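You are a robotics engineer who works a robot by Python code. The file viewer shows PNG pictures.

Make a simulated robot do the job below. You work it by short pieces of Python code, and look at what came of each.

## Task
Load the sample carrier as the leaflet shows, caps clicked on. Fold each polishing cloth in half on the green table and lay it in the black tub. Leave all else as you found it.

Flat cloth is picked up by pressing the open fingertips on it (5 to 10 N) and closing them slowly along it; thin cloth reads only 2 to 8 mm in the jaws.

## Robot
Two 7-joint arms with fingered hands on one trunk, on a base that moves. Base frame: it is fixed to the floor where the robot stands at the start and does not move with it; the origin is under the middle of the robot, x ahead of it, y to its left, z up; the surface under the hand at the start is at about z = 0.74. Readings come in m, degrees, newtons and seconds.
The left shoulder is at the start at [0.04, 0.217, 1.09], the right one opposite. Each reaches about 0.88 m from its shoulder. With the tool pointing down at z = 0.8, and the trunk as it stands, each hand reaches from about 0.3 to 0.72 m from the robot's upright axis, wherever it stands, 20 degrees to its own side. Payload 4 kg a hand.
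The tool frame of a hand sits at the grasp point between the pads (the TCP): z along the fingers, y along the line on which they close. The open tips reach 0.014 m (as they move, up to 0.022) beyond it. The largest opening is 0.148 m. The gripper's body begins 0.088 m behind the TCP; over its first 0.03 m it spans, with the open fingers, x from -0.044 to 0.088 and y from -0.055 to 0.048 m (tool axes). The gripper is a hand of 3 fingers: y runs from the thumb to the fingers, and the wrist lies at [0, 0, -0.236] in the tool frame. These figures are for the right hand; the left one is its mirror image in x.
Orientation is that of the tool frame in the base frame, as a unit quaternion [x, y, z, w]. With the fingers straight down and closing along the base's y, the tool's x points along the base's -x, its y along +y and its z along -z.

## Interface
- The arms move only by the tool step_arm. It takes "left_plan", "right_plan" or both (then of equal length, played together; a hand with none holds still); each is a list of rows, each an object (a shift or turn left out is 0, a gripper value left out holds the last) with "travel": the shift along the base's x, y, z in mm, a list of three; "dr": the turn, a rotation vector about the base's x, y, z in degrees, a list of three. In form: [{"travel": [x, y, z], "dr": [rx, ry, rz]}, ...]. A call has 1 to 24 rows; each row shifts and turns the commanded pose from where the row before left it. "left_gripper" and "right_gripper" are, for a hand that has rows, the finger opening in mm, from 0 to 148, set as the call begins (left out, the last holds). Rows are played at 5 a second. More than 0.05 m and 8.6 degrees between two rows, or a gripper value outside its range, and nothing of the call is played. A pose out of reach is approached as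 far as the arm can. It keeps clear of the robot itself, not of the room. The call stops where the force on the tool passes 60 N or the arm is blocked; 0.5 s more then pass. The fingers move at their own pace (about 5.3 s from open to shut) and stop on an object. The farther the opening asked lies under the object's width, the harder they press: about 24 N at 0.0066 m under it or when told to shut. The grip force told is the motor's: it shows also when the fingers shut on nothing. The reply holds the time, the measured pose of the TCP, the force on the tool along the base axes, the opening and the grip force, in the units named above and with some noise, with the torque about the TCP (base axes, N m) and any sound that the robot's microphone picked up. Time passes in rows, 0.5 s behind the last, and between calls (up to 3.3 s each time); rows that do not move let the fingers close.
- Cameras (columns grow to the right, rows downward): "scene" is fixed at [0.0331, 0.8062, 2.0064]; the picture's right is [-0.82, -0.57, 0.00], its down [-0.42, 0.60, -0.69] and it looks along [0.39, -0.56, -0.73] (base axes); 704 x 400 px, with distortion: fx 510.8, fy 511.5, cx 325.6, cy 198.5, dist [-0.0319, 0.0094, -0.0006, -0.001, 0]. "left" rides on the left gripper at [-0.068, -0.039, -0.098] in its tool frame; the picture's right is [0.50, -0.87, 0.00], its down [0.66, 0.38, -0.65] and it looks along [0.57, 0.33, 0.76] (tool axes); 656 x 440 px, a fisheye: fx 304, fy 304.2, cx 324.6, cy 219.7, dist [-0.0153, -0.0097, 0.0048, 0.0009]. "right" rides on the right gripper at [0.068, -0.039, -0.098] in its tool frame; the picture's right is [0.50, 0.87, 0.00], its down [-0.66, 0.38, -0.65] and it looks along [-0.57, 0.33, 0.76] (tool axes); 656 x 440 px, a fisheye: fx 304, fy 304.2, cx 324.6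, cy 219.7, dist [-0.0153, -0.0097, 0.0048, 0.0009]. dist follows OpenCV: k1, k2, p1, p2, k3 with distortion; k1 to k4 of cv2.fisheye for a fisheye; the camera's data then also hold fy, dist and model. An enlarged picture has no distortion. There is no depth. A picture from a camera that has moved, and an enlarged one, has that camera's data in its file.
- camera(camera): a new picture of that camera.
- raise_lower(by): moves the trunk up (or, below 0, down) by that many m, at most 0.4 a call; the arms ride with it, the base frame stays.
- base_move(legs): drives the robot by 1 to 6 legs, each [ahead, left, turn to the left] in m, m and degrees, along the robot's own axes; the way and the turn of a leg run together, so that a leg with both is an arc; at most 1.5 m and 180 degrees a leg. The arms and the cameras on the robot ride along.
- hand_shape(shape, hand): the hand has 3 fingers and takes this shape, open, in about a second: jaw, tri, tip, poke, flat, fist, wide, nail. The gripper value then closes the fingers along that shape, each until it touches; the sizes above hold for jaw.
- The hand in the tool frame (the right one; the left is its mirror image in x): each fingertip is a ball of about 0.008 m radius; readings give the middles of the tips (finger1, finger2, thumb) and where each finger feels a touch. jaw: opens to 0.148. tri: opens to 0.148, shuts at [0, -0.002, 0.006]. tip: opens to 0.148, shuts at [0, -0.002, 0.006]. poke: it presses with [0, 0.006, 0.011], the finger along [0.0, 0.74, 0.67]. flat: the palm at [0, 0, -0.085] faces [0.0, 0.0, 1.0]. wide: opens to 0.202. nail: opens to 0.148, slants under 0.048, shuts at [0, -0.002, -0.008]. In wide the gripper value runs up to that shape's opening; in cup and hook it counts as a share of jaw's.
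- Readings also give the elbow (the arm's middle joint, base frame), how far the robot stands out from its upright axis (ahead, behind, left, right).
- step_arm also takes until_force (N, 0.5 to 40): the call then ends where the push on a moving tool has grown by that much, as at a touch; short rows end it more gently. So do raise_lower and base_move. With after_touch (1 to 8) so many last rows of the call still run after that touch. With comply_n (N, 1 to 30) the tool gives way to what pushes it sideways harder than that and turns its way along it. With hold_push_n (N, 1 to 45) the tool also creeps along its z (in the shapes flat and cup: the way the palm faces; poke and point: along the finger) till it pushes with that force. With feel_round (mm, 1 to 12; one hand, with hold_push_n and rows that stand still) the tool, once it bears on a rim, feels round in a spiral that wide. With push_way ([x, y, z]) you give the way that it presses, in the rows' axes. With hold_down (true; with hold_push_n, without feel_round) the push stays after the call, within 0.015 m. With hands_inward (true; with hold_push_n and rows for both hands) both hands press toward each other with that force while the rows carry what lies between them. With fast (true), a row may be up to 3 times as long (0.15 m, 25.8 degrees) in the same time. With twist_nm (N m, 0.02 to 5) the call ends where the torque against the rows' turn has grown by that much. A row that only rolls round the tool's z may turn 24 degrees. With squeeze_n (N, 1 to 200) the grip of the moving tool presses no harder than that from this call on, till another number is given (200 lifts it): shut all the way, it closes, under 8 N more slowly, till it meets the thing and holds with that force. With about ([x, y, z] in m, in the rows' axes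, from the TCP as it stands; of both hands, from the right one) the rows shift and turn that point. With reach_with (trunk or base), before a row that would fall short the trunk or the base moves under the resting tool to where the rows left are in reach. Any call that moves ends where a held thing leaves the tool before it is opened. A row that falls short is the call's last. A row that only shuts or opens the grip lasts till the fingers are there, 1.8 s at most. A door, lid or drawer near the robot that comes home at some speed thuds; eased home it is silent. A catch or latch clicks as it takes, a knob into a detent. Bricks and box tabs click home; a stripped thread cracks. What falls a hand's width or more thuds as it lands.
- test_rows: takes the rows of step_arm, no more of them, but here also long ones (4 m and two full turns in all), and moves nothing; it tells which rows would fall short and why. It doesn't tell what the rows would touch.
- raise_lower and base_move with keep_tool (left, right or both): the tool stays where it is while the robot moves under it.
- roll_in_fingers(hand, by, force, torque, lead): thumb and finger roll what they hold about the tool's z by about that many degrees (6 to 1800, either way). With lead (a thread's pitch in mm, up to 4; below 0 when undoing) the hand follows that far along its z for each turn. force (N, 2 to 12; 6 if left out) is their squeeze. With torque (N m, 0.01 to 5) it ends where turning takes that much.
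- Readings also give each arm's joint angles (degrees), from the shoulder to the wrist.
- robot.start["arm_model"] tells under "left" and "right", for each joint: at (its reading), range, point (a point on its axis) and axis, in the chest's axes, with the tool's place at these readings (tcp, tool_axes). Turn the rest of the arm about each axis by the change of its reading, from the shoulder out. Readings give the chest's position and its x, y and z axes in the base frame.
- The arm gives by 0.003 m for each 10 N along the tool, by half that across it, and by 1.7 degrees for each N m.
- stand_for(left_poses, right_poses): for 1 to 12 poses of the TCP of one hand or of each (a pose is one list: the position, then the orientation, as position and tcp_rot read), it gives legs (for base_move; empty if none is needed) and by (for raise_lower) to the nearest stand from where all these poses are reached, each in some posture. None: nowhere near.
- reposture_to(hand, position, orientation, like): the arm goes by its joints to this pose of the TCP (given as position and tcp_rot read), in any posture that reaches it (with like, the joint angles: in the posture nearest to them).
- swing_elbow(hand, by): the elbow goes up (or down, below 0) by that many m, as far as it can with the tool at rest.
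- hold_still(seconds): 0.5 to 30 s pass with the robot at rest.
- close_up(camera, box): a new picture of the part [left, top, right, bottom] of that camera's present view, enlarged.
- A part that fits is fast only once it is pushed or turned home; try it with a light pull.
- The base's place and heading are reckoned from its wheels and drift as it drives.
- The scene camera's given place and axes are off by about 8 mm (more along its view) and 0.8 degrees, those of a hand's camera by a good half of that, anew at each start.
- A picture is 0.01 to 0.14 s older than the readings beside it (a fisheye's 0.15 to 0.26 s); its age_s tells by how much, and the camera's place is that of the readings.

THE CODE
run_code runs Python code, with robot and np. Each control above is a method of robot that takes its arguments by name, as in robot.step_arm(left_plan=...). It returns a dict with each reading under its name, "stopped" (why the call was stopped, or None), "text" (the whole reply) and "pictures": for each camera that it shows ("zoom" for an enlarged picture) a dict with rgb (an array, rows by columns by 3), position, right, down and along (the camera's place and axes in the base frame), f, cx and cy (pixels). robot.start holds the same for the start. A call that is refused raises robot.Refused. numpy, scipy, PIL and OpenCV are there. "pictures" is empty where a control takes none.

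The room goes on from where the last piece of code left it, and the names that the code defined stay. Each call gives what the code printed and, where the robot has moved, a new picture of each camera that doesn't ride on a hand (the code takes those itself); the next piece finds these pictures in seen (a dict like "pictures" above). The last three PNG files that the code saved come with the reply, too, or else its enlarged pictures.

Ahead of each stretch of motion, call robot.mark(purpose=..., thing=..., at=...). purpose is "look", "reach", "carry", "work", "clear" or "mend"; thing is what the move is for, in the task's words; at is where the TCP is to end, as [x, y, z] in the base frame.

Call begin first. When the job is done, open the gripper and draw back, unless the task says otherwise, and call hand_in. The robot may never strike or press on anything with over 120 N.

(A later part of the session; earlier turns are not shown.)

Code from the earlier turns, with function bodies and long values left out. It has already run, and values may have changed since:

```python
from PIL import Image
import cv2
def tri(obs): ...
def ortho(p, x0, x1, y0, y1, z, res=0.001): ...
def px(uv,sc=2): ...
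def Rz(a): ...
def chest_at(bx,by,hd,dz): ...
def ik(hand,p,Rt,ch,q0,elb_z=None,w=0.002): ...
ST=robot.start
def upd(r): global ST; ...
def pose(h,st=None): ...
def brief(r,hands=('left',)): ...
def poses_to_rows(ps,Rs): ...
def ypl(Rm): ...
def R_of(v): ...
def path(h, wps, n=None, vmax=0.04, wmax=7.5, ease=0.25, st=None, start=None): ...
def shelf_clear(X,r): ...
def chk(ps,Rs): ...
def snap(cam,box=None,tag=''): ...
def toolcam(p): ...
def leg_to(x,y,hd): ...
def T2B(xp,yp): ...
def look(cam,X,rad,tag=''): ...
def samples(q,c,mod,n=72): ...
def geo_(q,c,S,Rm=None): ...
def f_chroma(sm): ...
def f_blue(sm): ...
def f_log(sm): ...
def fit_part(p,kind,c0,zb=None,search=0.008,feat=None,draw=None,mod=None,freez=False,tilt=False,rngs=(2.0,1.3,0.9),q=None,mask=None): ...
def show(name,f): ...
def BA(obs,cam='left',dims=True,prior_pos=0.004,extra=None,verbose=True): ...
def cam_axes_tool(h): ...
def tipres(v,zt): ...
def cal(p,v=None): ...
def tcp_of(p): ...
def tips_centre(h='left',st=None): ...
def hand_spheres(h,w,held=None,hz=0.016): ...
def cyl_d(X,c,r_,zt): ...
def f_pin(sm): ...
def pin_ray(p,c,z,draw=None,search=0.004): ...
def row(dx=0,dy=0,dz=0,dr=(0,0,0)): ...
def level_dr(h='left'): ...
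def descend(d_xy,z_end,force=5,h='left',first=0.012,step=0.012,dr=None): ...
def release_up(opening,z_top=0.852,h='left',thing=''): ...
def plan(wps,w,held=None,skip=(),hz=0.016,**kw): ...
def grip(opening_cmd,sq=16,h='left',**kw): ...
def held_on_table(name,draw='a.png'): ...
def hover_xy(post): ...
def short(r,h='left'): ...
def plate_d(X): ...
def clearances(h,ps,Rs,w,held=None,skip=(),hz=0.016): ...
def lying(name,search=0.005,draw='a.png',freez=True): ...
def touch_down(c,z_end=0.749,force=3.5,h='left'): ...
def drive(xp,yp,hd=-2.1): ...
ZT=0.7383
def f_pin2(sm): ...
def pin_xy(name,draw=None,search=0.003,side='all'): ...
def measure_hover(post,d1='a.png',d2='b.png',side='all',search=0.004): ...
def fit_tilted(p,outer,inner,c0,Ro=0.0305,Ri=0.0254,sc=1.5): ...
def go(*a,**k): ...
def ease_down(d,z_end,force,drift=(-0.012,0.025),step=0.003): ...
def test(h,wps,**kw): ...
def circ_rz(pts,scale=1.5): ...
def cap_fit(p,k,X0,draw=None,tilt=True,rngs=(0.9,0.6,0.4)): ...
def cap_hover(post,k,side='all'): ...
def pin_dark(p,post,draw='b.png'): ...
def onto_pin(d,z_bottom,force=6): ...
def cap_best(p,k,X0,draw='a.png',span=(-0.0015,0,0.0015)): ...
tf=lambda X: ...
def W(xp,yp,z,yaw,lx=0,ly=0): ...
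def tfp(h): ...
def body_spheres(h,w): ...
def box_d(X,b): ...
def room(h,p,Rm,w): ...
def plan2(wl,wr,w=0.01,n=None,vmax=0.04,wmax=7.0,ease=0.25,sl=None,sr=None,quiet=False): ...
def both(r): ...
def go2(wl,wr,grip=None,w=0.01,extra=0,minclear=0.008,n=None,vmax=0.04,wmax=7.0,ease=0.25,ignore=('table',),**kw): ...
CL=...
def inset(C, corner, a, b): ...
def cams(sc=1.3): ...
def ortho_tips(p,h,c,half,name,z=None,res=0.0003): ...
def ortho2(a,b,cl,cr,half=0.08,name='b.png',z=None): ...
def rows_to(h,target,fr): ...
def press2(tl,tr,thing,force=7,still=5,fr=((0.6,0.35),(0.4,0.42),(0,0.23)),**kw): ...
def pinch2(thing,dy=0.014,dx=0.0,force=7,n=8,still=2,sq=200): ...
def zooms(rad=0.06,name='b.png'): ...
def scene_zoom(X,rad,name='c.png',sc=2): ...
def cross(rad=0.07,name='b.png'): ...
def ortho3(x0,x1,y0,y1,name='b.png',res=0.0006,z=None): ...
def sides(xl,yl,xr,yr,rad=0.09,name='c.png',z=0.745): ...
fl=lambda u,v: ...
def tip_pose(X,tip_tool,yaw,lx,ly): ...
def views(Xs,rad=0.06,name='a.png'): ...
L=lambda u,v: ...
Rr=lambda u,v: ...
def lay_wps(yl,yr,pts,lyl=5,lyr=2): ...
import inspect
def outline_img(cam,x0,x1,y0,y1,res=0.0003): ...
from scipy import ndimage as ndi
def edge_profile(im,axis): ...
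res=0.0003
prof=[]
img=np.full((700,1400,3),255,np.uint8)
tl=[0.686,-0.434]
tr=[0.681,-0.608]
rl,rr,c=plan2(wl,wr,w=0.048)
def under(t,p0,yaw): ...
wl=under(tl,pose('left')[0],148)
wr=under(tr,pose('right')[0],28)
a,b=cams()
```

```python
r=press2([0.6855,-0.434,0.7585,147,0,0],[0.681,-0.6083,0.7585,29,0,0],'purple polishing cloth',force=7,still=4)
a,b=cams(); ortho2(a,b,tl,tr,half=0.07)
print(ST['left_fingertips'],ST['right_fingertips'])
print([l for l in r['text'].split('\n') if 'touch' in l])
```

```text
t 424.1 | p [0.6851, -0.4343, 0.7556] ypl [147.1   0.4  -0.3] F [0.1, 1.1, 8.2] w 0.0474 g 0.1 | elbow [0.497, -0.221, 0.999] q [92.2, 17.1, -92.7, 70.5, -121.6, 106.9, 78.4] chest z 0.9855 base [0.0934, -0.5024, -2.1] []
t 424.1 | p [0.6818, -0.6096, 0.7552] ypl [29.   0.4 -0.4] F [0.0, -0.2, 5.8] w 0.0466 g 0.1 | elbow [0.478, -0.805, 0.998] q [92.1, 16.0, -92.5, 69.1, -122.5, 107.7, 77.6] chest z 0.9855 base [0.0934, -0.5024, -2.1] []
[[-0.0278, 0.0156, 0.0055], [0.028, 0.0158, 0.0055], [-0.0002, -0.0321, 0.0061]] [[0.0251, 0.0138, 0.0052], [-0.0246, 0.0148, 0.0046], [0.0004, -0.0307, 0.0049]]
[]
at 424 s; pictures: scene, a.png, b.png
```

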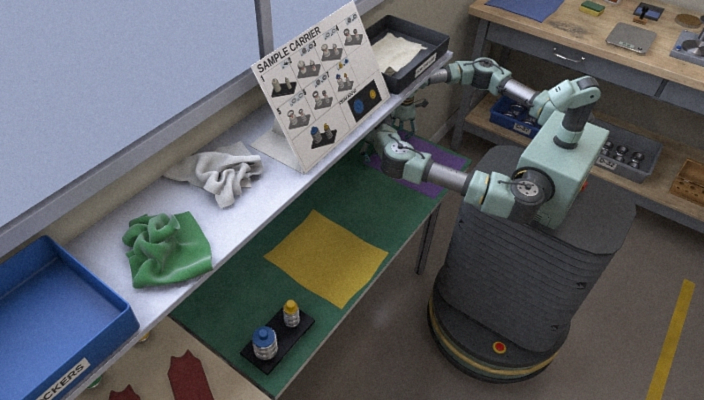

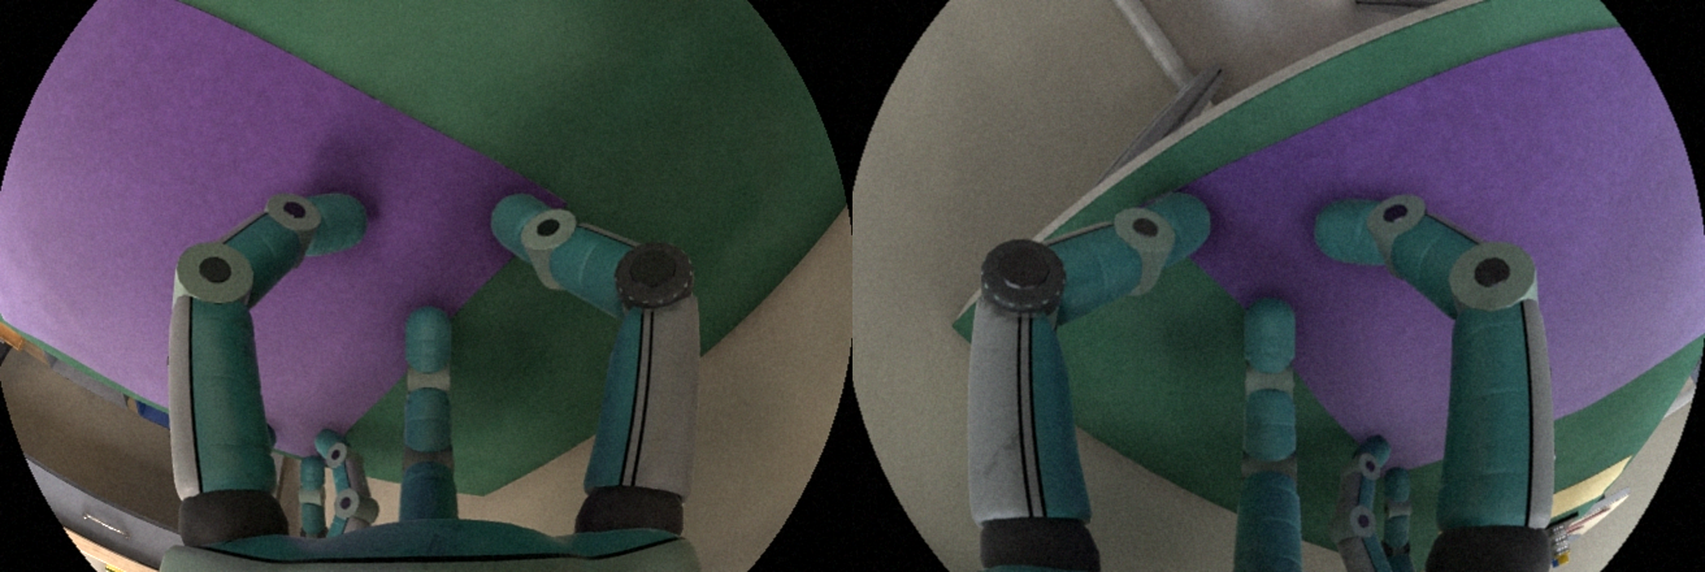

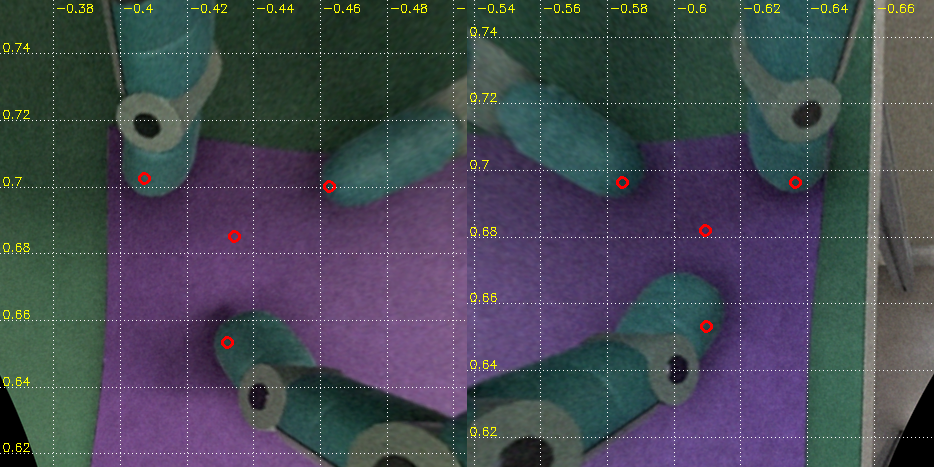

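```python
r=pinch2('purple polishing cloth',dy=0.014,force=6.5,n=8,still=2,sq=18)
print(ST['left_fingertips'],ST['right_fingertips'])
a,b=cams(); zooms(0.06,'b.png'); cross(0.07,'c.png')
```

```text
t 426.7 | p [0.6847, -0.4477, 0.7533] ypl [147.1   0.1  -0.1] F [-0.5, 2.1, 5.6] w 0.0159 g 17.9 | elbow [0.499, -0.234, 0.9981] q [92.1, 15.1, -92.9, 69.0, -121.5, 107.1, 78.9] chest z 0.9855 base [0.0934, -0.5024, -2.1] []
t 426.7 | p [0.6823, -0.5938, 0.7546] ypl [29.1  0.3 -0.1] F [1.1, 0.9, 2.9] w 0.0115 g 17.5 | elbow [0.48, -0.793, 0.997] q [92.0, 14.0, -92.4, 67.7, -122.3, 107.7, 78.1] chest z 0.9855 base [0.0934, -0.5024, -2.1] []
[[-0.0054, 0.0071, -0.0003], [0.009, 0.007, 0.0015], [0.0004, -0.0062, 0.0028]] [[0.0075, 0.0049, 0.0001], [-0.0063, 0.0051, 0.0038], [-0.0007, -0.0058, 0.0029]]
at 427 s; pictures: scene, a.png, b.png, c.png
```

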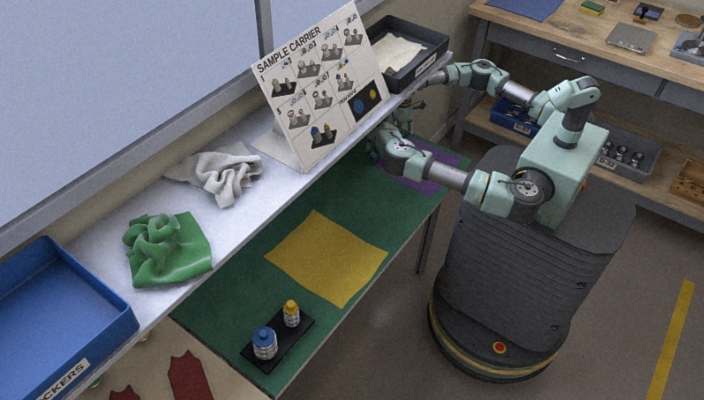

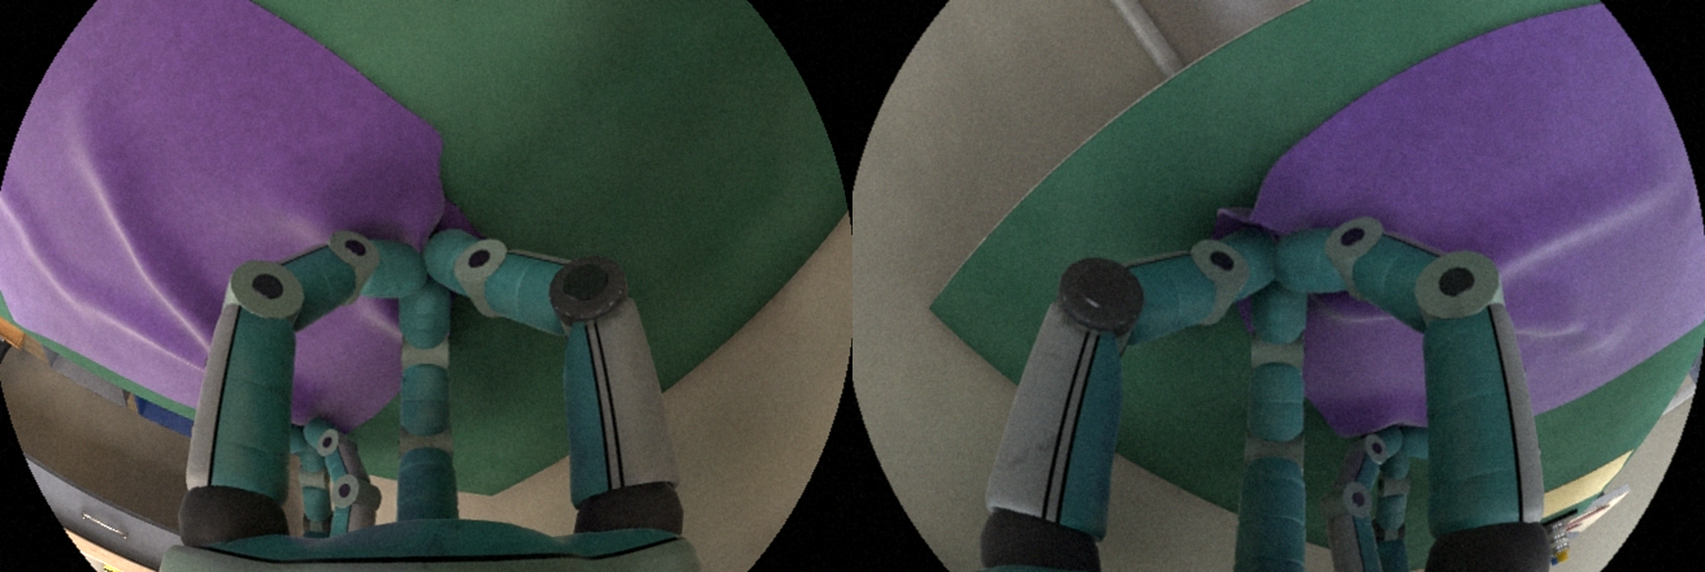

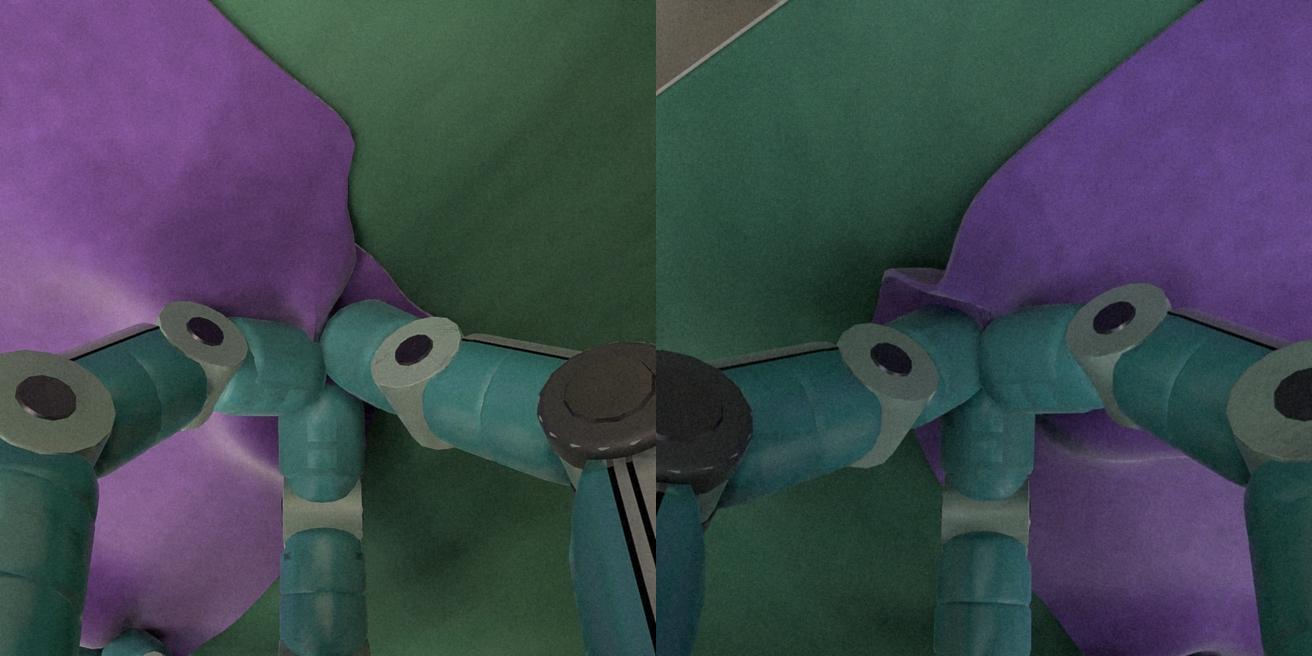

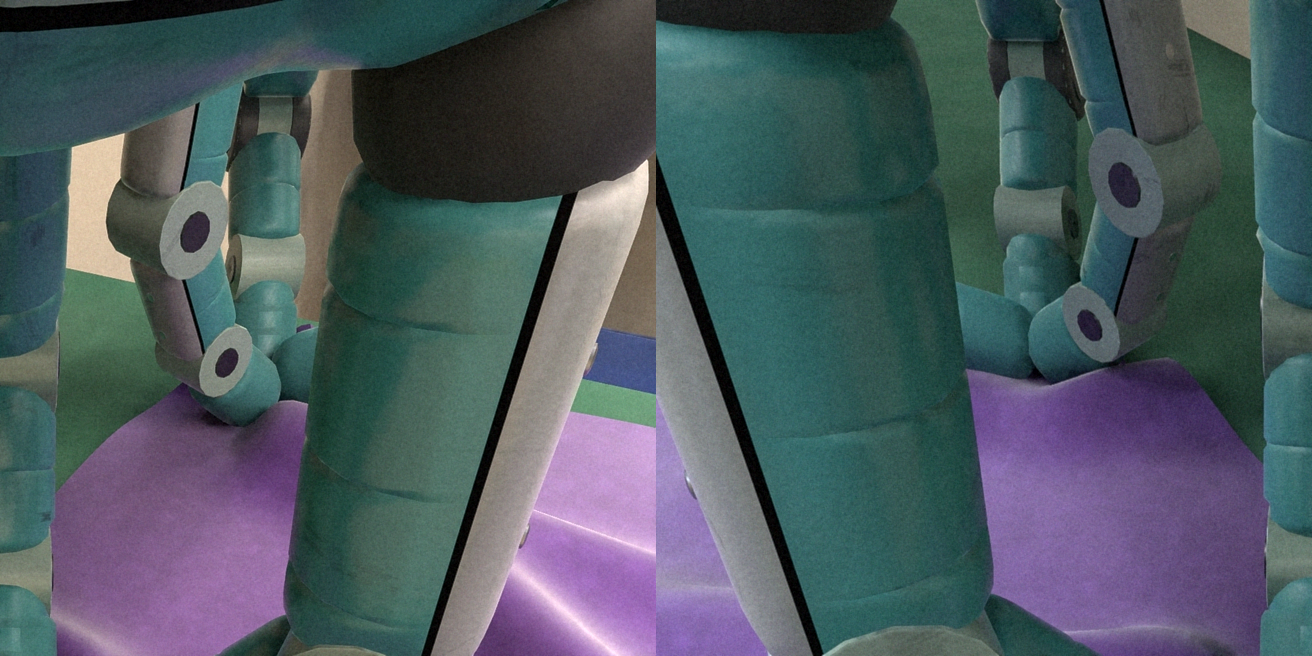

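```python
pl=pose('left')[0]; pr=pose('right')[0]
wl=[[pl[0]-0.001,pl[1],0.768,147,3,0],[0.674,pl[1]+0.001,0.786,148,13,-2]]; wr=[[pr[0]-0.001,pr[1],0.768,29,3,0],[0.670,pr[1]-0.001,0.786,28,13,2]]
robot.mark(purpose='work',thing='fold purple polishing cloth',at=wl[-1][:3])
r=go2(wl,wr,vmax=0.015,wmax=5)
print(ST['left_fingertips'],ST['right_fingertips'])
a,b=cams(); zooms(0.06,'b.png'); cross(0.07,'c.png')
```

```text
5 rows {'l:shelf': (0.016, 4.0), 'l:table': (-0.0, 0.0), 'r:shelf': (0.016, 4.0), 'r:table': (0.001, 0.0), 'hands': (0.012, 0.0)}
t 429.5 | p [0.6751, -0.447, 0.7833] ypl [147.9  12.8  -2.4] F [-0.1, 0.1, 0.3] w 0.0107 g 18.6 | elbow [0.489, -0.189, 1.007] q [93.4, 22.3, -89.8, 89.1, -130.1, 102.1, 95.4] chest z 0.9855 base [0.0934, -0.5024, -2.2] []
t 429.5 | p [0.67, -0.5954, 0.7842] ypl [28.1 12.7  2.2] F [0.3, 0.7, -1.1] w 0.0063 g 18.0 | elbow [0.467, -0.842, 1.004] q [92.8, 22.0, -88.6, 88.6, -130.3, 102.5, 94.9] chest z 0.9855 base [0.0934, -0.5024, -2.2] []
[[-0.0024, 0.0076, 0.0008], [0.0095, 0.0062, 0.0031], [0.0006, -0.0083, 0.0039]] [[0.0083, 0.0055, 0.0012], [-0.0051, 0.008, 0.0044], [0.0, -0.0041, 0.0035]]
at 429 s; pictures: scene, a.png, b.png, c.png
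```

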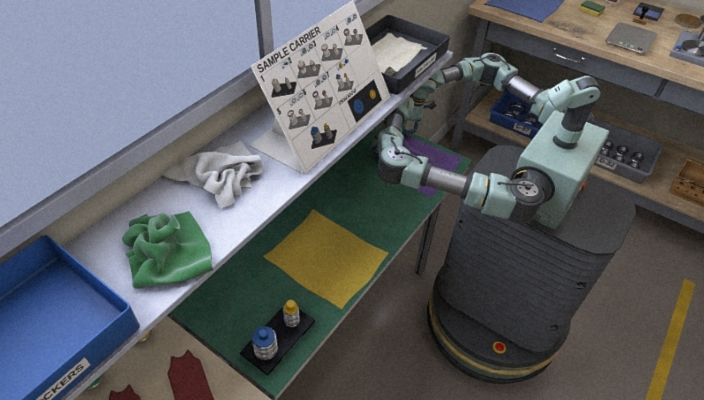

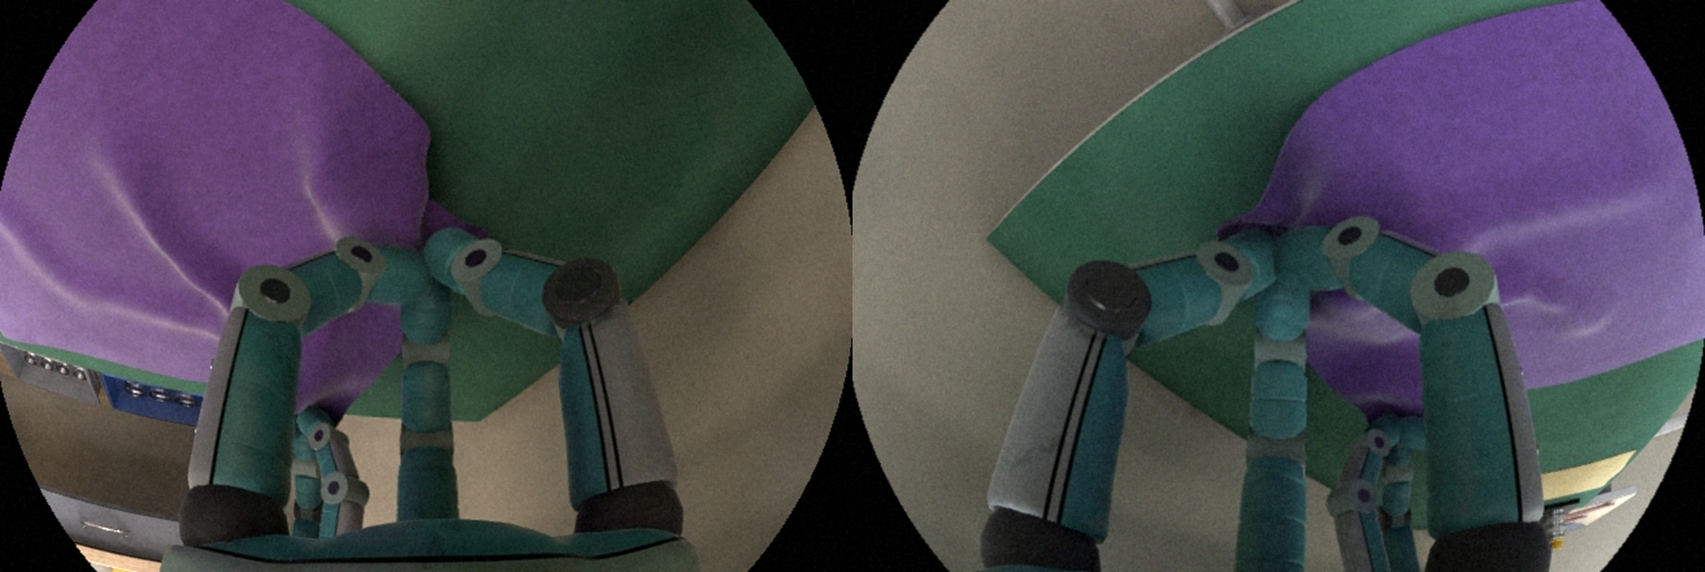

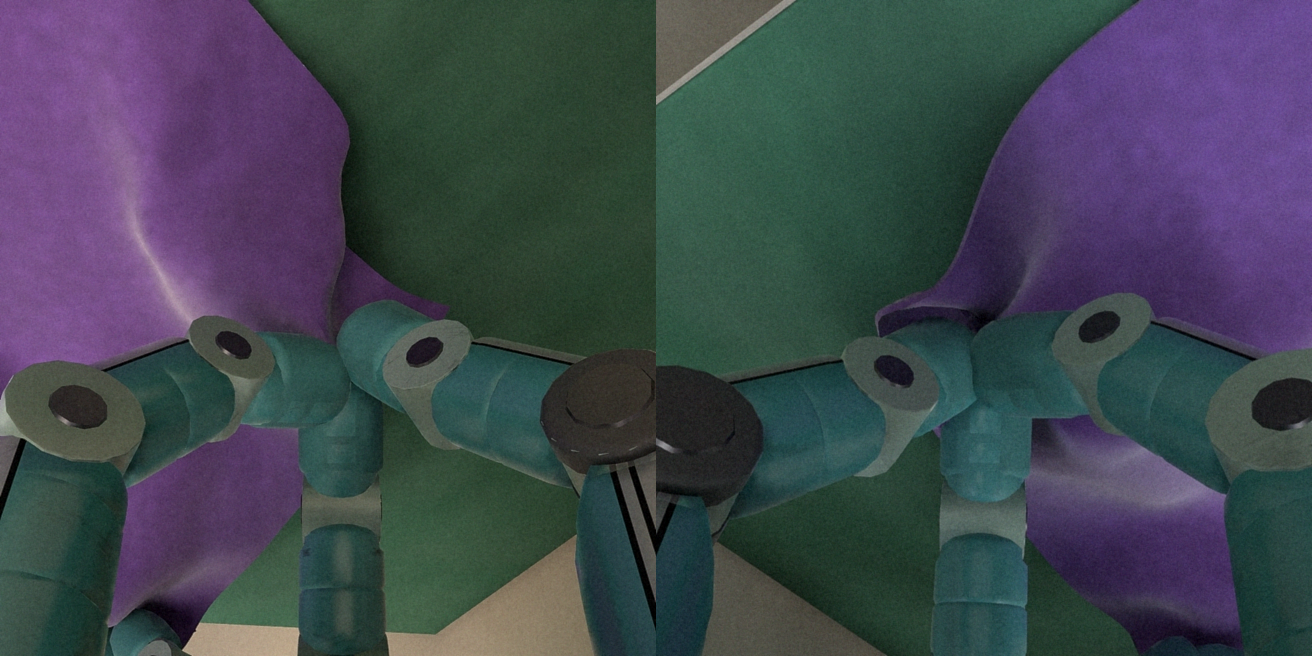

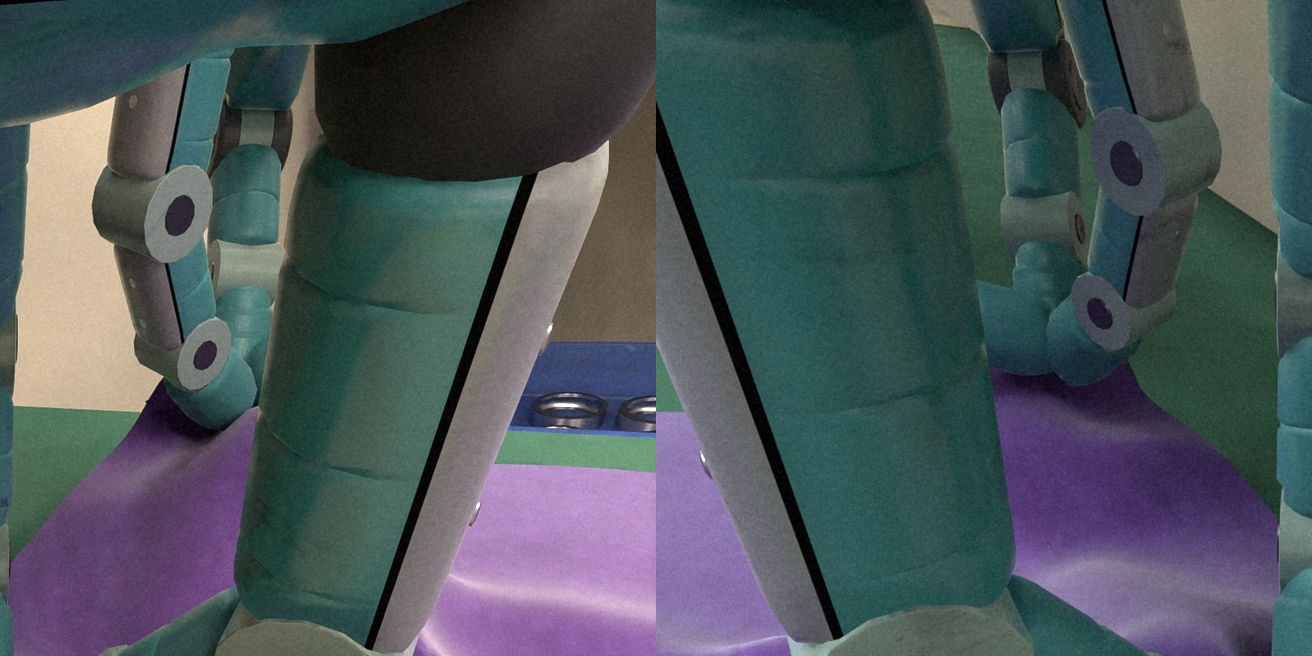

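```python
def arc_wps(pts,yl,yr,xs,dxlr=0.005,slope=-0.04):
    wl=[[x+dxlr/2,yl+slope*(x-xs)+g,z,148,ln,-5*k] for x,z,ln,k,g in pts]; wr=[[x-dxlr/2,yr+slope*(x-xs)-g,z,28,ln,5*k] for x,z,ln,k,g in pts]
    return wl,wr
pts=[(0.647,0.812,27,1,0.0),(0.615,0.842,34,1,0.001),(0.579,0.858,37,1,0.001),(0.537,0.85,34,1,0.002),(0.502,0.822,31,1,0.002)]
wl,wr=arc_wps(pts,-0.4465,-0.5955,0.672)
print(np.round(wl,3),np.round(wr,3))
robot.mark(purpose='work',thing='fold purple polishing cloth',at=wl[-1][:3])
r=go2(wl,wr,vmax=0.022,wmax=6)
a,b=cams(); ortho3(0.36,0.72,-0.69,-0.34,res=0.0007); cross(0.09,'c.png')
```

```text
[[  0.65   -0.446   0.812 148.     27.     -5.   ]
 [  0.617  -0.443   0.842 148.     34.     -5.   ]
 [  0.581  -0.442   0.858 148.     37.     -5.   ]
 [  0.54   -0.439   0.85  148.     34.     -5.   ]
 [  0.504  -0.438   0.822 148.     31.     -5.   ]] [[ 0.645 -0.594  0.812 28.    27.     5.   ]
 [ 0.612 -0.594  0.842 28.    34.     5.   ]
 [ 0.576 -0.593  0.858 28.    37.     5.   ]
 [ 0.535 -0.592  0.85  28.    34.     5.   ]
 [ 0.5   -0.591  0.822 28.    31.     5.   ]]
14 rows {'l:shelf': (0.014, 3.5), 'l:table': (0.027, 0.0), 'l:tub': (0.039, 2.5), 'r:shelf': (0.013, 3.5), 'r:table': (0.028, 0.0), 'r:tub': (0.039, 2.5), 'hands': (0.02, 0.5)}
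t 432.8 | p [0.5041, -0.4377, 0.8221] ypl [148.3  31.2  -4.5] F [0.0, 0.2, 0.7] w 0.0096 g 17.7 | elbow [0.476, -0.158, 1.038] q [98.8, 27.4, -89.8, 142.1, -152.2, 118.9, 133.8] chest z 0.9855 base [0.0934, -0.5024, -2.2] []
t 432.8 | p [0.4993, -0.5917, 0.822] ypl [27.8 31.1  4.7] F [-0.2, 1.1, -1.9] w 0.0052 g 17.9 | elbow [0.449, -0.879, 1.028] q [96.9, 28.3, -87.7, 142.1, -152.4, 117.7, 133.2] chest z 0.9855 base [0.0934, -0.5024, -2.2] []
at 433 s; pictures: scene, a.png, b.png, c.png
```

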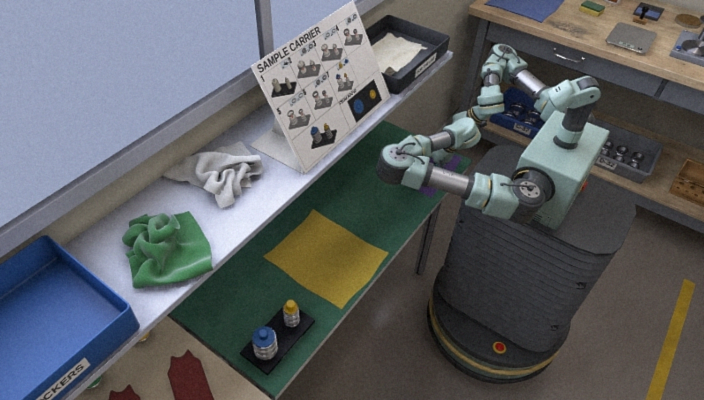

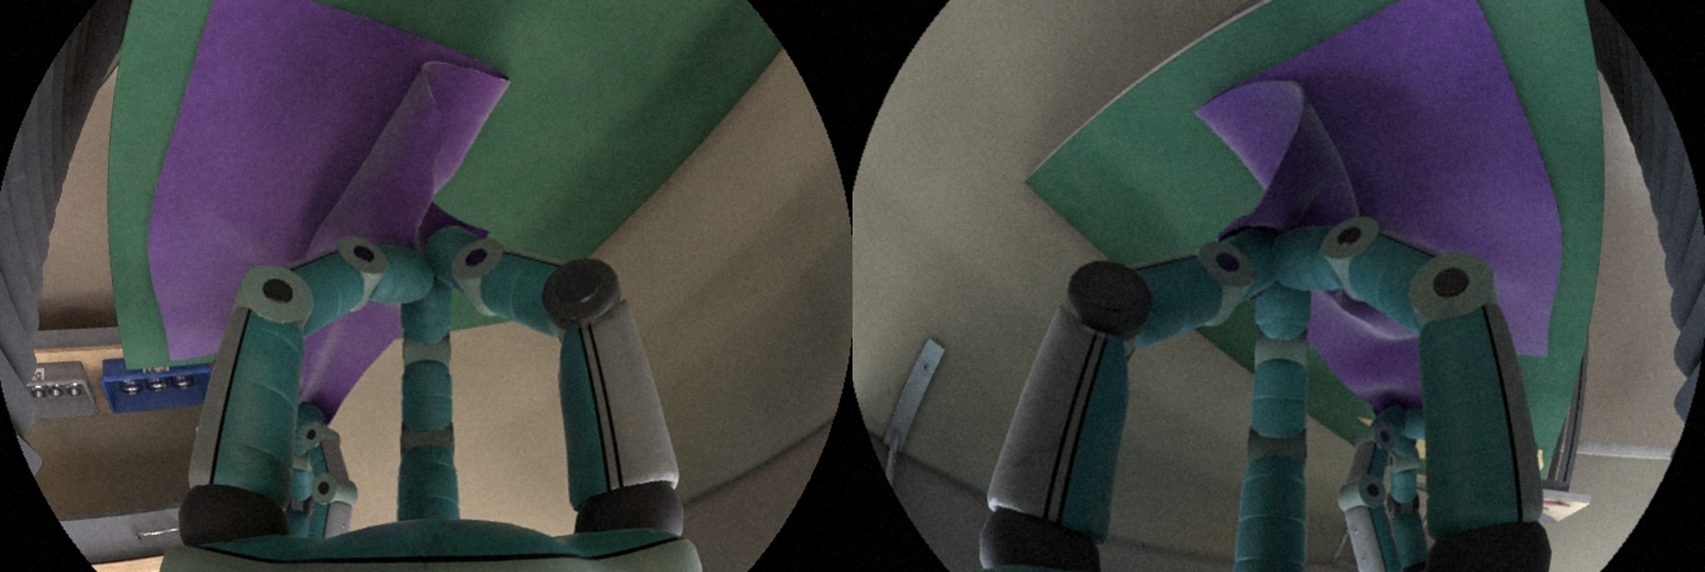

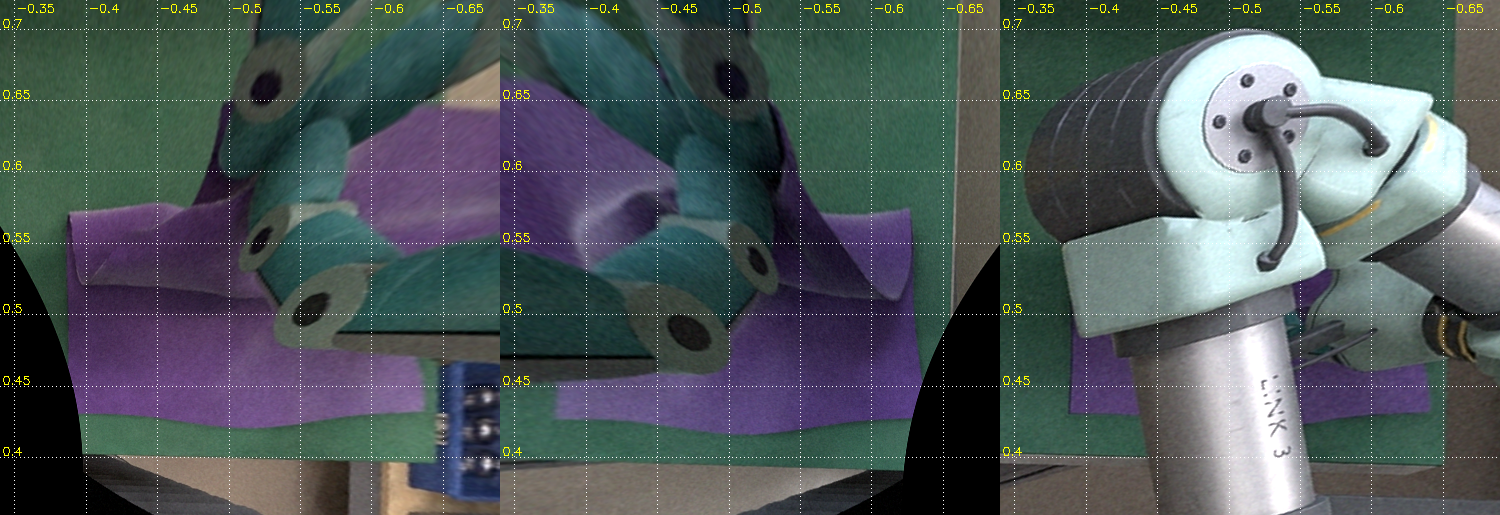

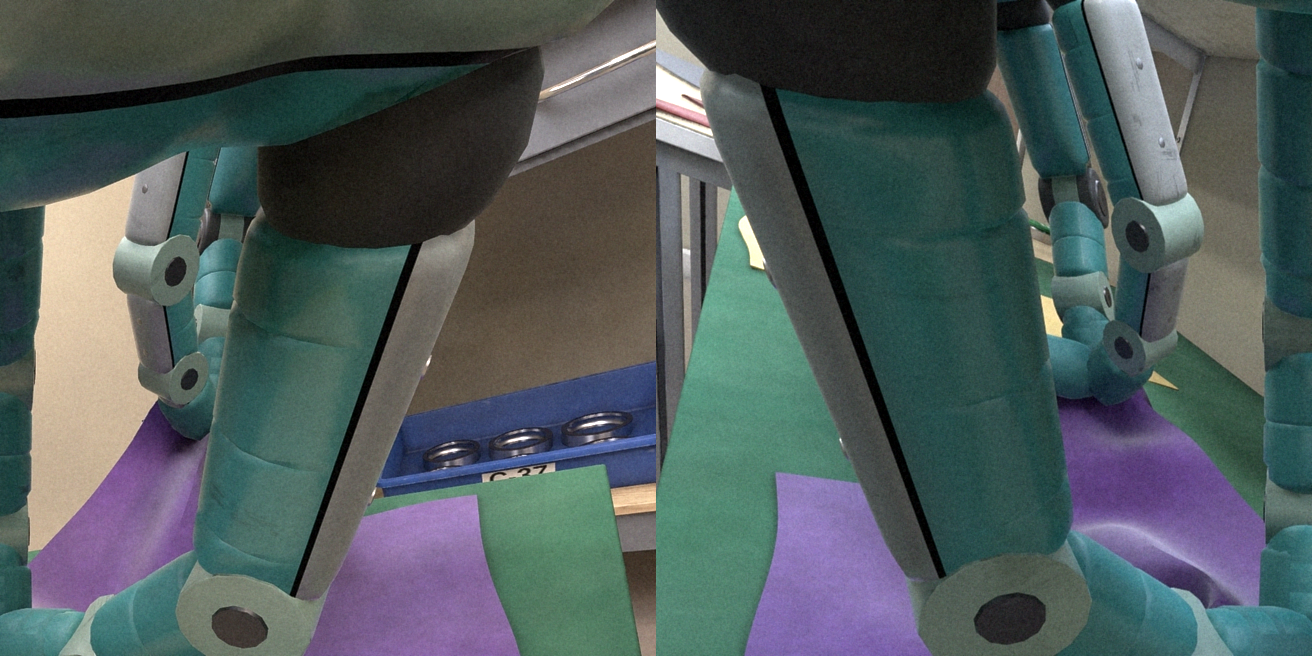

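```python
M=(pose('left')[0]+pose('right')[0])/2
za=look('left',M+[0.01,0.03,-0.03],0.11); zb=look('right',M+[0.01,-0.03,-0.03],0.11)
Image.fromarray(np.clip(np.concatenate([za['rgb'],zb['rgb']],1)[::-1,::-1]*1.5,0,255).astype(np.uint8)).save('a.png')
zooms(0.05,'b.png'); scene_zoom([0.5,-0.52,0.78],0.16)
print(za['position'],zb['position']); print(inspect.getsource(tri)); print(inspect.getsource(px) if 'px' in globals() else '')
```

```text
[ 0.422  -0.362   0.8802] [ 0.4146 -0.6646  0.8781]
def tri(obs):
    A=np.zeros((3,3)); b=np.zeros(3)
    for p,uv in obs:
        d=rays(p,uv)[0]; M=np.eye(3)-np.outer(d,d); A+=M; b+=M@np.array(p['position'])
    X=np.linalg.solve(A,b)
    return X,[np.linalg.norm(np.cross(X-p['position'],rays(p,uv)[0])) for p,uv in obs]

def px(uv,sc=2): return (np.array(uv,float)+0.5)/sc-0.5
at 433 s; pictures: a.png, b.png, c.png
```

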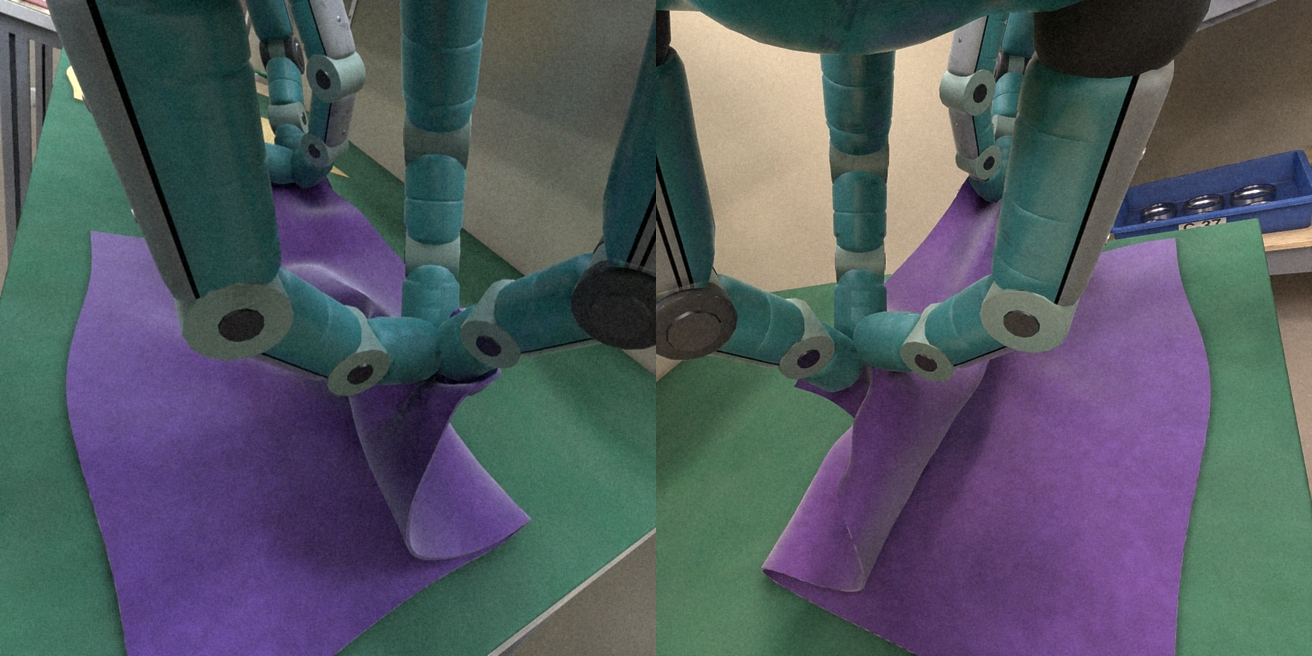

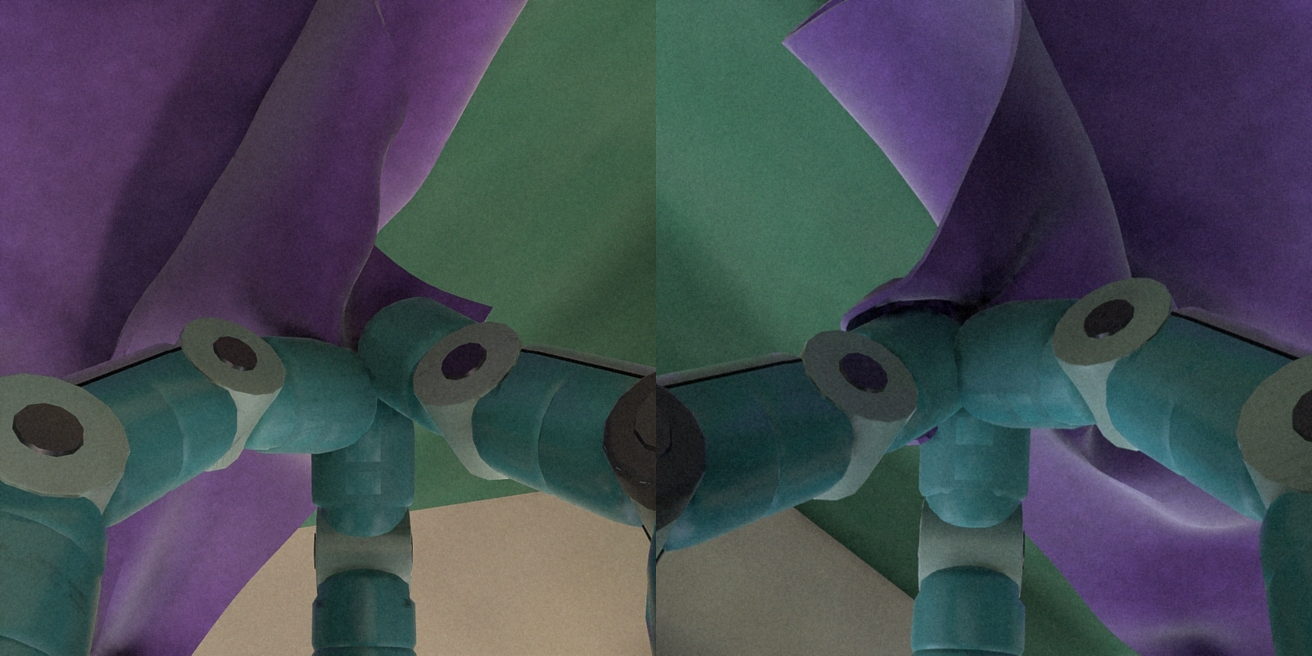

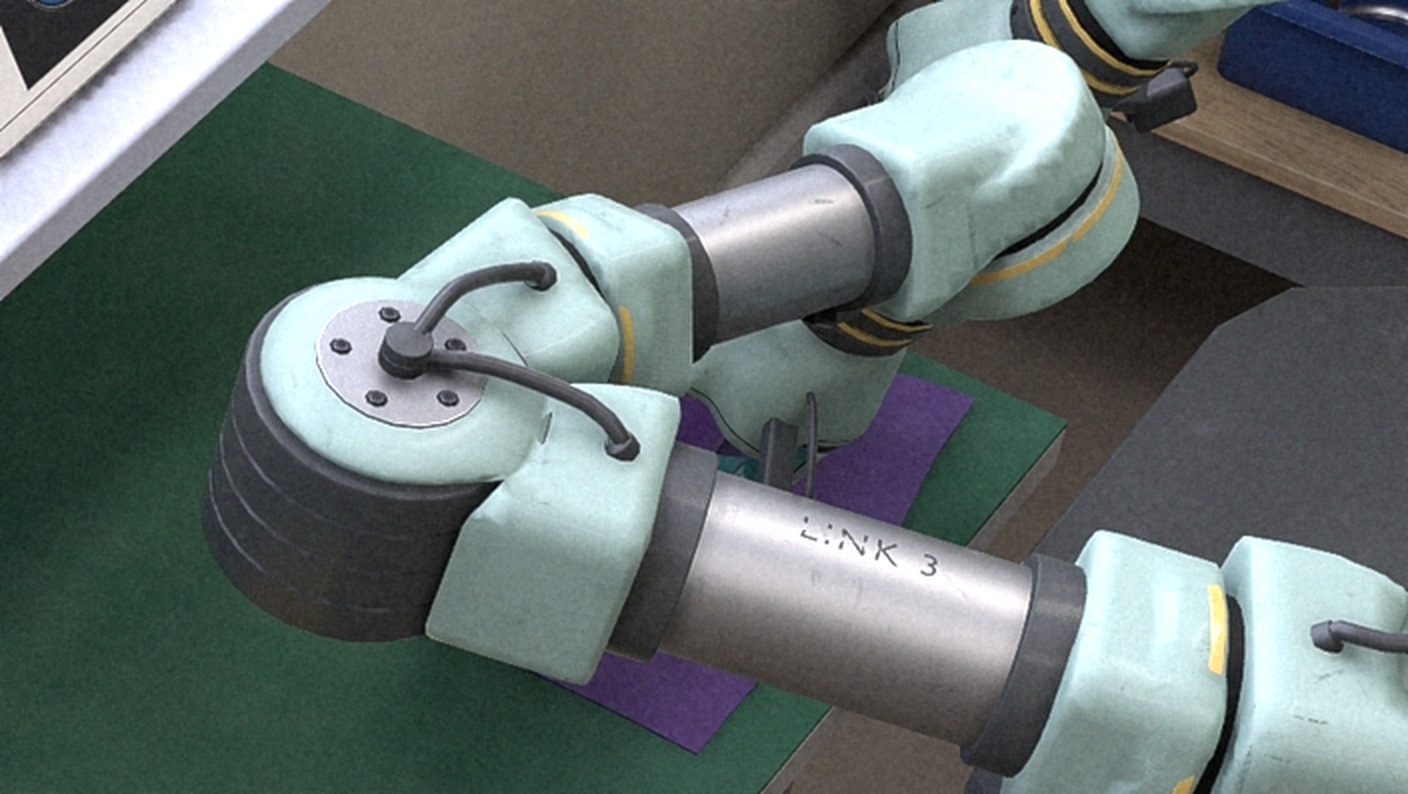

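```python
def ok2(wl,wr,w=0.01):
    rl,rr,c=plan2(wl,wr,w=w,quiet=True); t=robot.test_rows(left_plan=rl,right_plan=rr)['text']; return t.startswith('every row is in reach'),t,c
for x,z in ((0.475,0.815),(0.46,0.80),(0.45,0.79)):
    for ly in (5,15,25):
        best=None
        for ln in (18,22,26,30,34,38,42):
            wl=[[x+0.0025,-0.436,z,148,ln,-ly]]; wr=[[x-0.0025,-0.590,z,28,ln,ly]]
            o,t,c=ok2(wl,wr)
            if o: best=(ln,c.get('l:column'),c.get('r:column'))
            else: break
        print(x,z,ly,best,'|',t[:230].replace('\n',' ') if not o else '')
```

```text
0.475 0.815 5 (26, None, None) | left hand would fall short: row 2 (row 2: joint 4 at its end (1 is at the shoulder); short by 0.013 m and 0.0 degrees; the last pose is in reach with the trunk moved by -0.05 m; with reach_with the robot looks for a place from whi
0.475 0.815 15 (22, None, None) | left hand would fall short: row 2, 3 (row 2: joint 4 at its end (1 is at the shoulder); short by 0.007 m and 2.0 degrees; the last pose is in reach with the trunk moved by -0.05 m; with reach_with the robot looks for a place from 
0.475 0.815 25 (18, None, None) | left hand would fall short: row 3, 4 (row 3: joint 4 at its end (1 is at the shoulder); short by 0.005 m and 3.0 degrees; the last pose is in reach with the trunk moved by -0.05 m; with reach_with the robot looks for a place from 
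0.46 0.8 5 (22, None, None) | left hand would fall short: row 2 (row 2: joint 4 at its end (1 is at the shoulder); short by 0.023 m and 2.0 degrees; the last pose is in reach with the trunk moved by -0.1 m; with reach_with the robot looks for a place from whic
0.46 0.8 15 (18, None, None) | left hand would fall short: row 2, 3 (row 2: joint 4 at its end (1 is at the shoulder); short by 0.011 m and 3.0 degrees; the last pose is in reach with the trunk moved by -0.1 m; with reach_with the robot looks for a place from w
0.46 0.8 25 None | left hand would fall short: row 3, 4 (row 3: joint 4 at its end (1 is at the shoulder); short by 0.008 m and 3.0 degrees; the last pose is in reach with the trunk moved by -0.05 m; with reach_with the robot looks for a place from 
0.45 0.79 5 (18, None, None) | left hand would fall short: row 3 (row 3: joint 4 at its end (1 is at the shoulder); short by 0.02 m and 2.0 degrees; the last pose is in reach with the trunk moved by -0.05 m; with reach_with the robot looks for a place from whic
0.45 0.79 15 None | left hand would fall short: row 3, 4 (row 3: joint 4 at its end (1 is at the shoulder); short by 0.017 m and 4.0 degrees; the last pose is in reach with the trunk moved by -0.05 m; with reach_with the robot looks for a place from 
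0.45 0.79 25 None | left hand would fall short: row 2, 3, 4, 5 (row 2: joint 4 at its end (1 is at the shoulder); short by 0.005 m and 1.0 degrees; the last pose is in reach with the trunk moved by -0.1 m; with reach_with the robot looks for a place
at 433 s; pictures: scene
```

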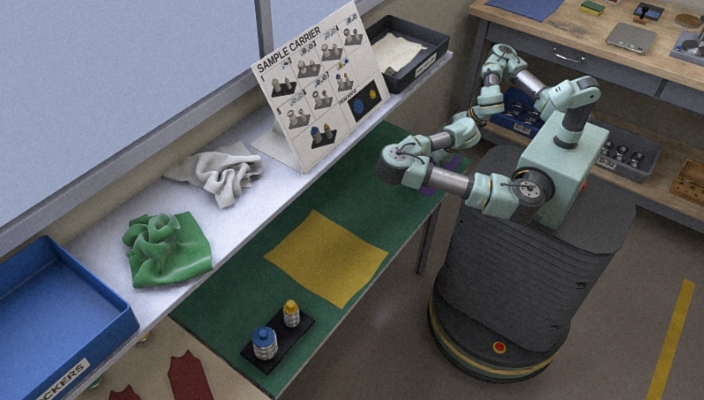

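```python
pts=[(0.480,0.813,27,0.8,0.003),(0.459,0.796,21.5,0.6,0.004)]
wl,wr=arc_wps(pts,-0.4465,-0.5955,0.672)
print(ok2(wl,wr)[:2])
robot.mark(purpose='work',thing='fold purple polishing cloth',at=wl[-1][:3])
r=go2(wl,wr,vmax=0.02,wmax=5)
M=(pose('left')[0]+pose('right')[0])/2
za=look('left',M+[0.02,0.03,-0.03],0.11); zb=look('right',M+[0.02,-0.03,-0.03],0.11)
Image.fromarray(np.clip(np.concatenate([za['rgb'],zb['rgb']],1)[::-1,::-1]*1.5,0,255).astype(np.uint8)).save('c.png')
a,b=cams(); ortho3(0.36,0.66,-0.69,-0.34,res=0.0007)
```

```text
(True, 'every row is in reach\nleft fingertips at the last pose, as now bent (base frame): [[0.457, -0.438, 0.794], [0.467, -0.444, 0.795], [0.467, -0.429, 0.792]]\nright fingertips at the last pose, as now bent (base frame): [[0.448, -0.59, 0.792], [0.459, -0.58, 0.791], [0.46, -0.594, 0.793]]')
4 rows {'l:table': (0.038, 4.0), 'r:table': (0.038, 4.0), 'hands': (0.03, 4.0)}
t 434.3 | p [0.4614, -0.4342, 0.7963] ypl [147.7  21.3  -3.2] F [0.0, 0.3, 0.9] w 0.0096 g 18.3 | elbow [0.48, -0.164, 1.02] q [95.5, 26.4, -87.7, 143.4, -144.0, 118.9, 135.4] chest z 0.9849 base [0.0934, -0.5024, -2.2] []
t 434.3 | p [0.4561, -0.5908, 0.7961] ypl [28.3 21.4  3. ] F [0.0, 1.3, -1.2] w 0.0052 g 17.8 | elbow [0.456, -0.867, 1.011] q [94.0, 26.2, -86.2, 143.1, -144.9, 119.4, 134.8] chest z 0.9849 base [0.0934, -0.5024, -2.2] []
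at 434 s; pictures: scene, c.png, a.png, b.png
```

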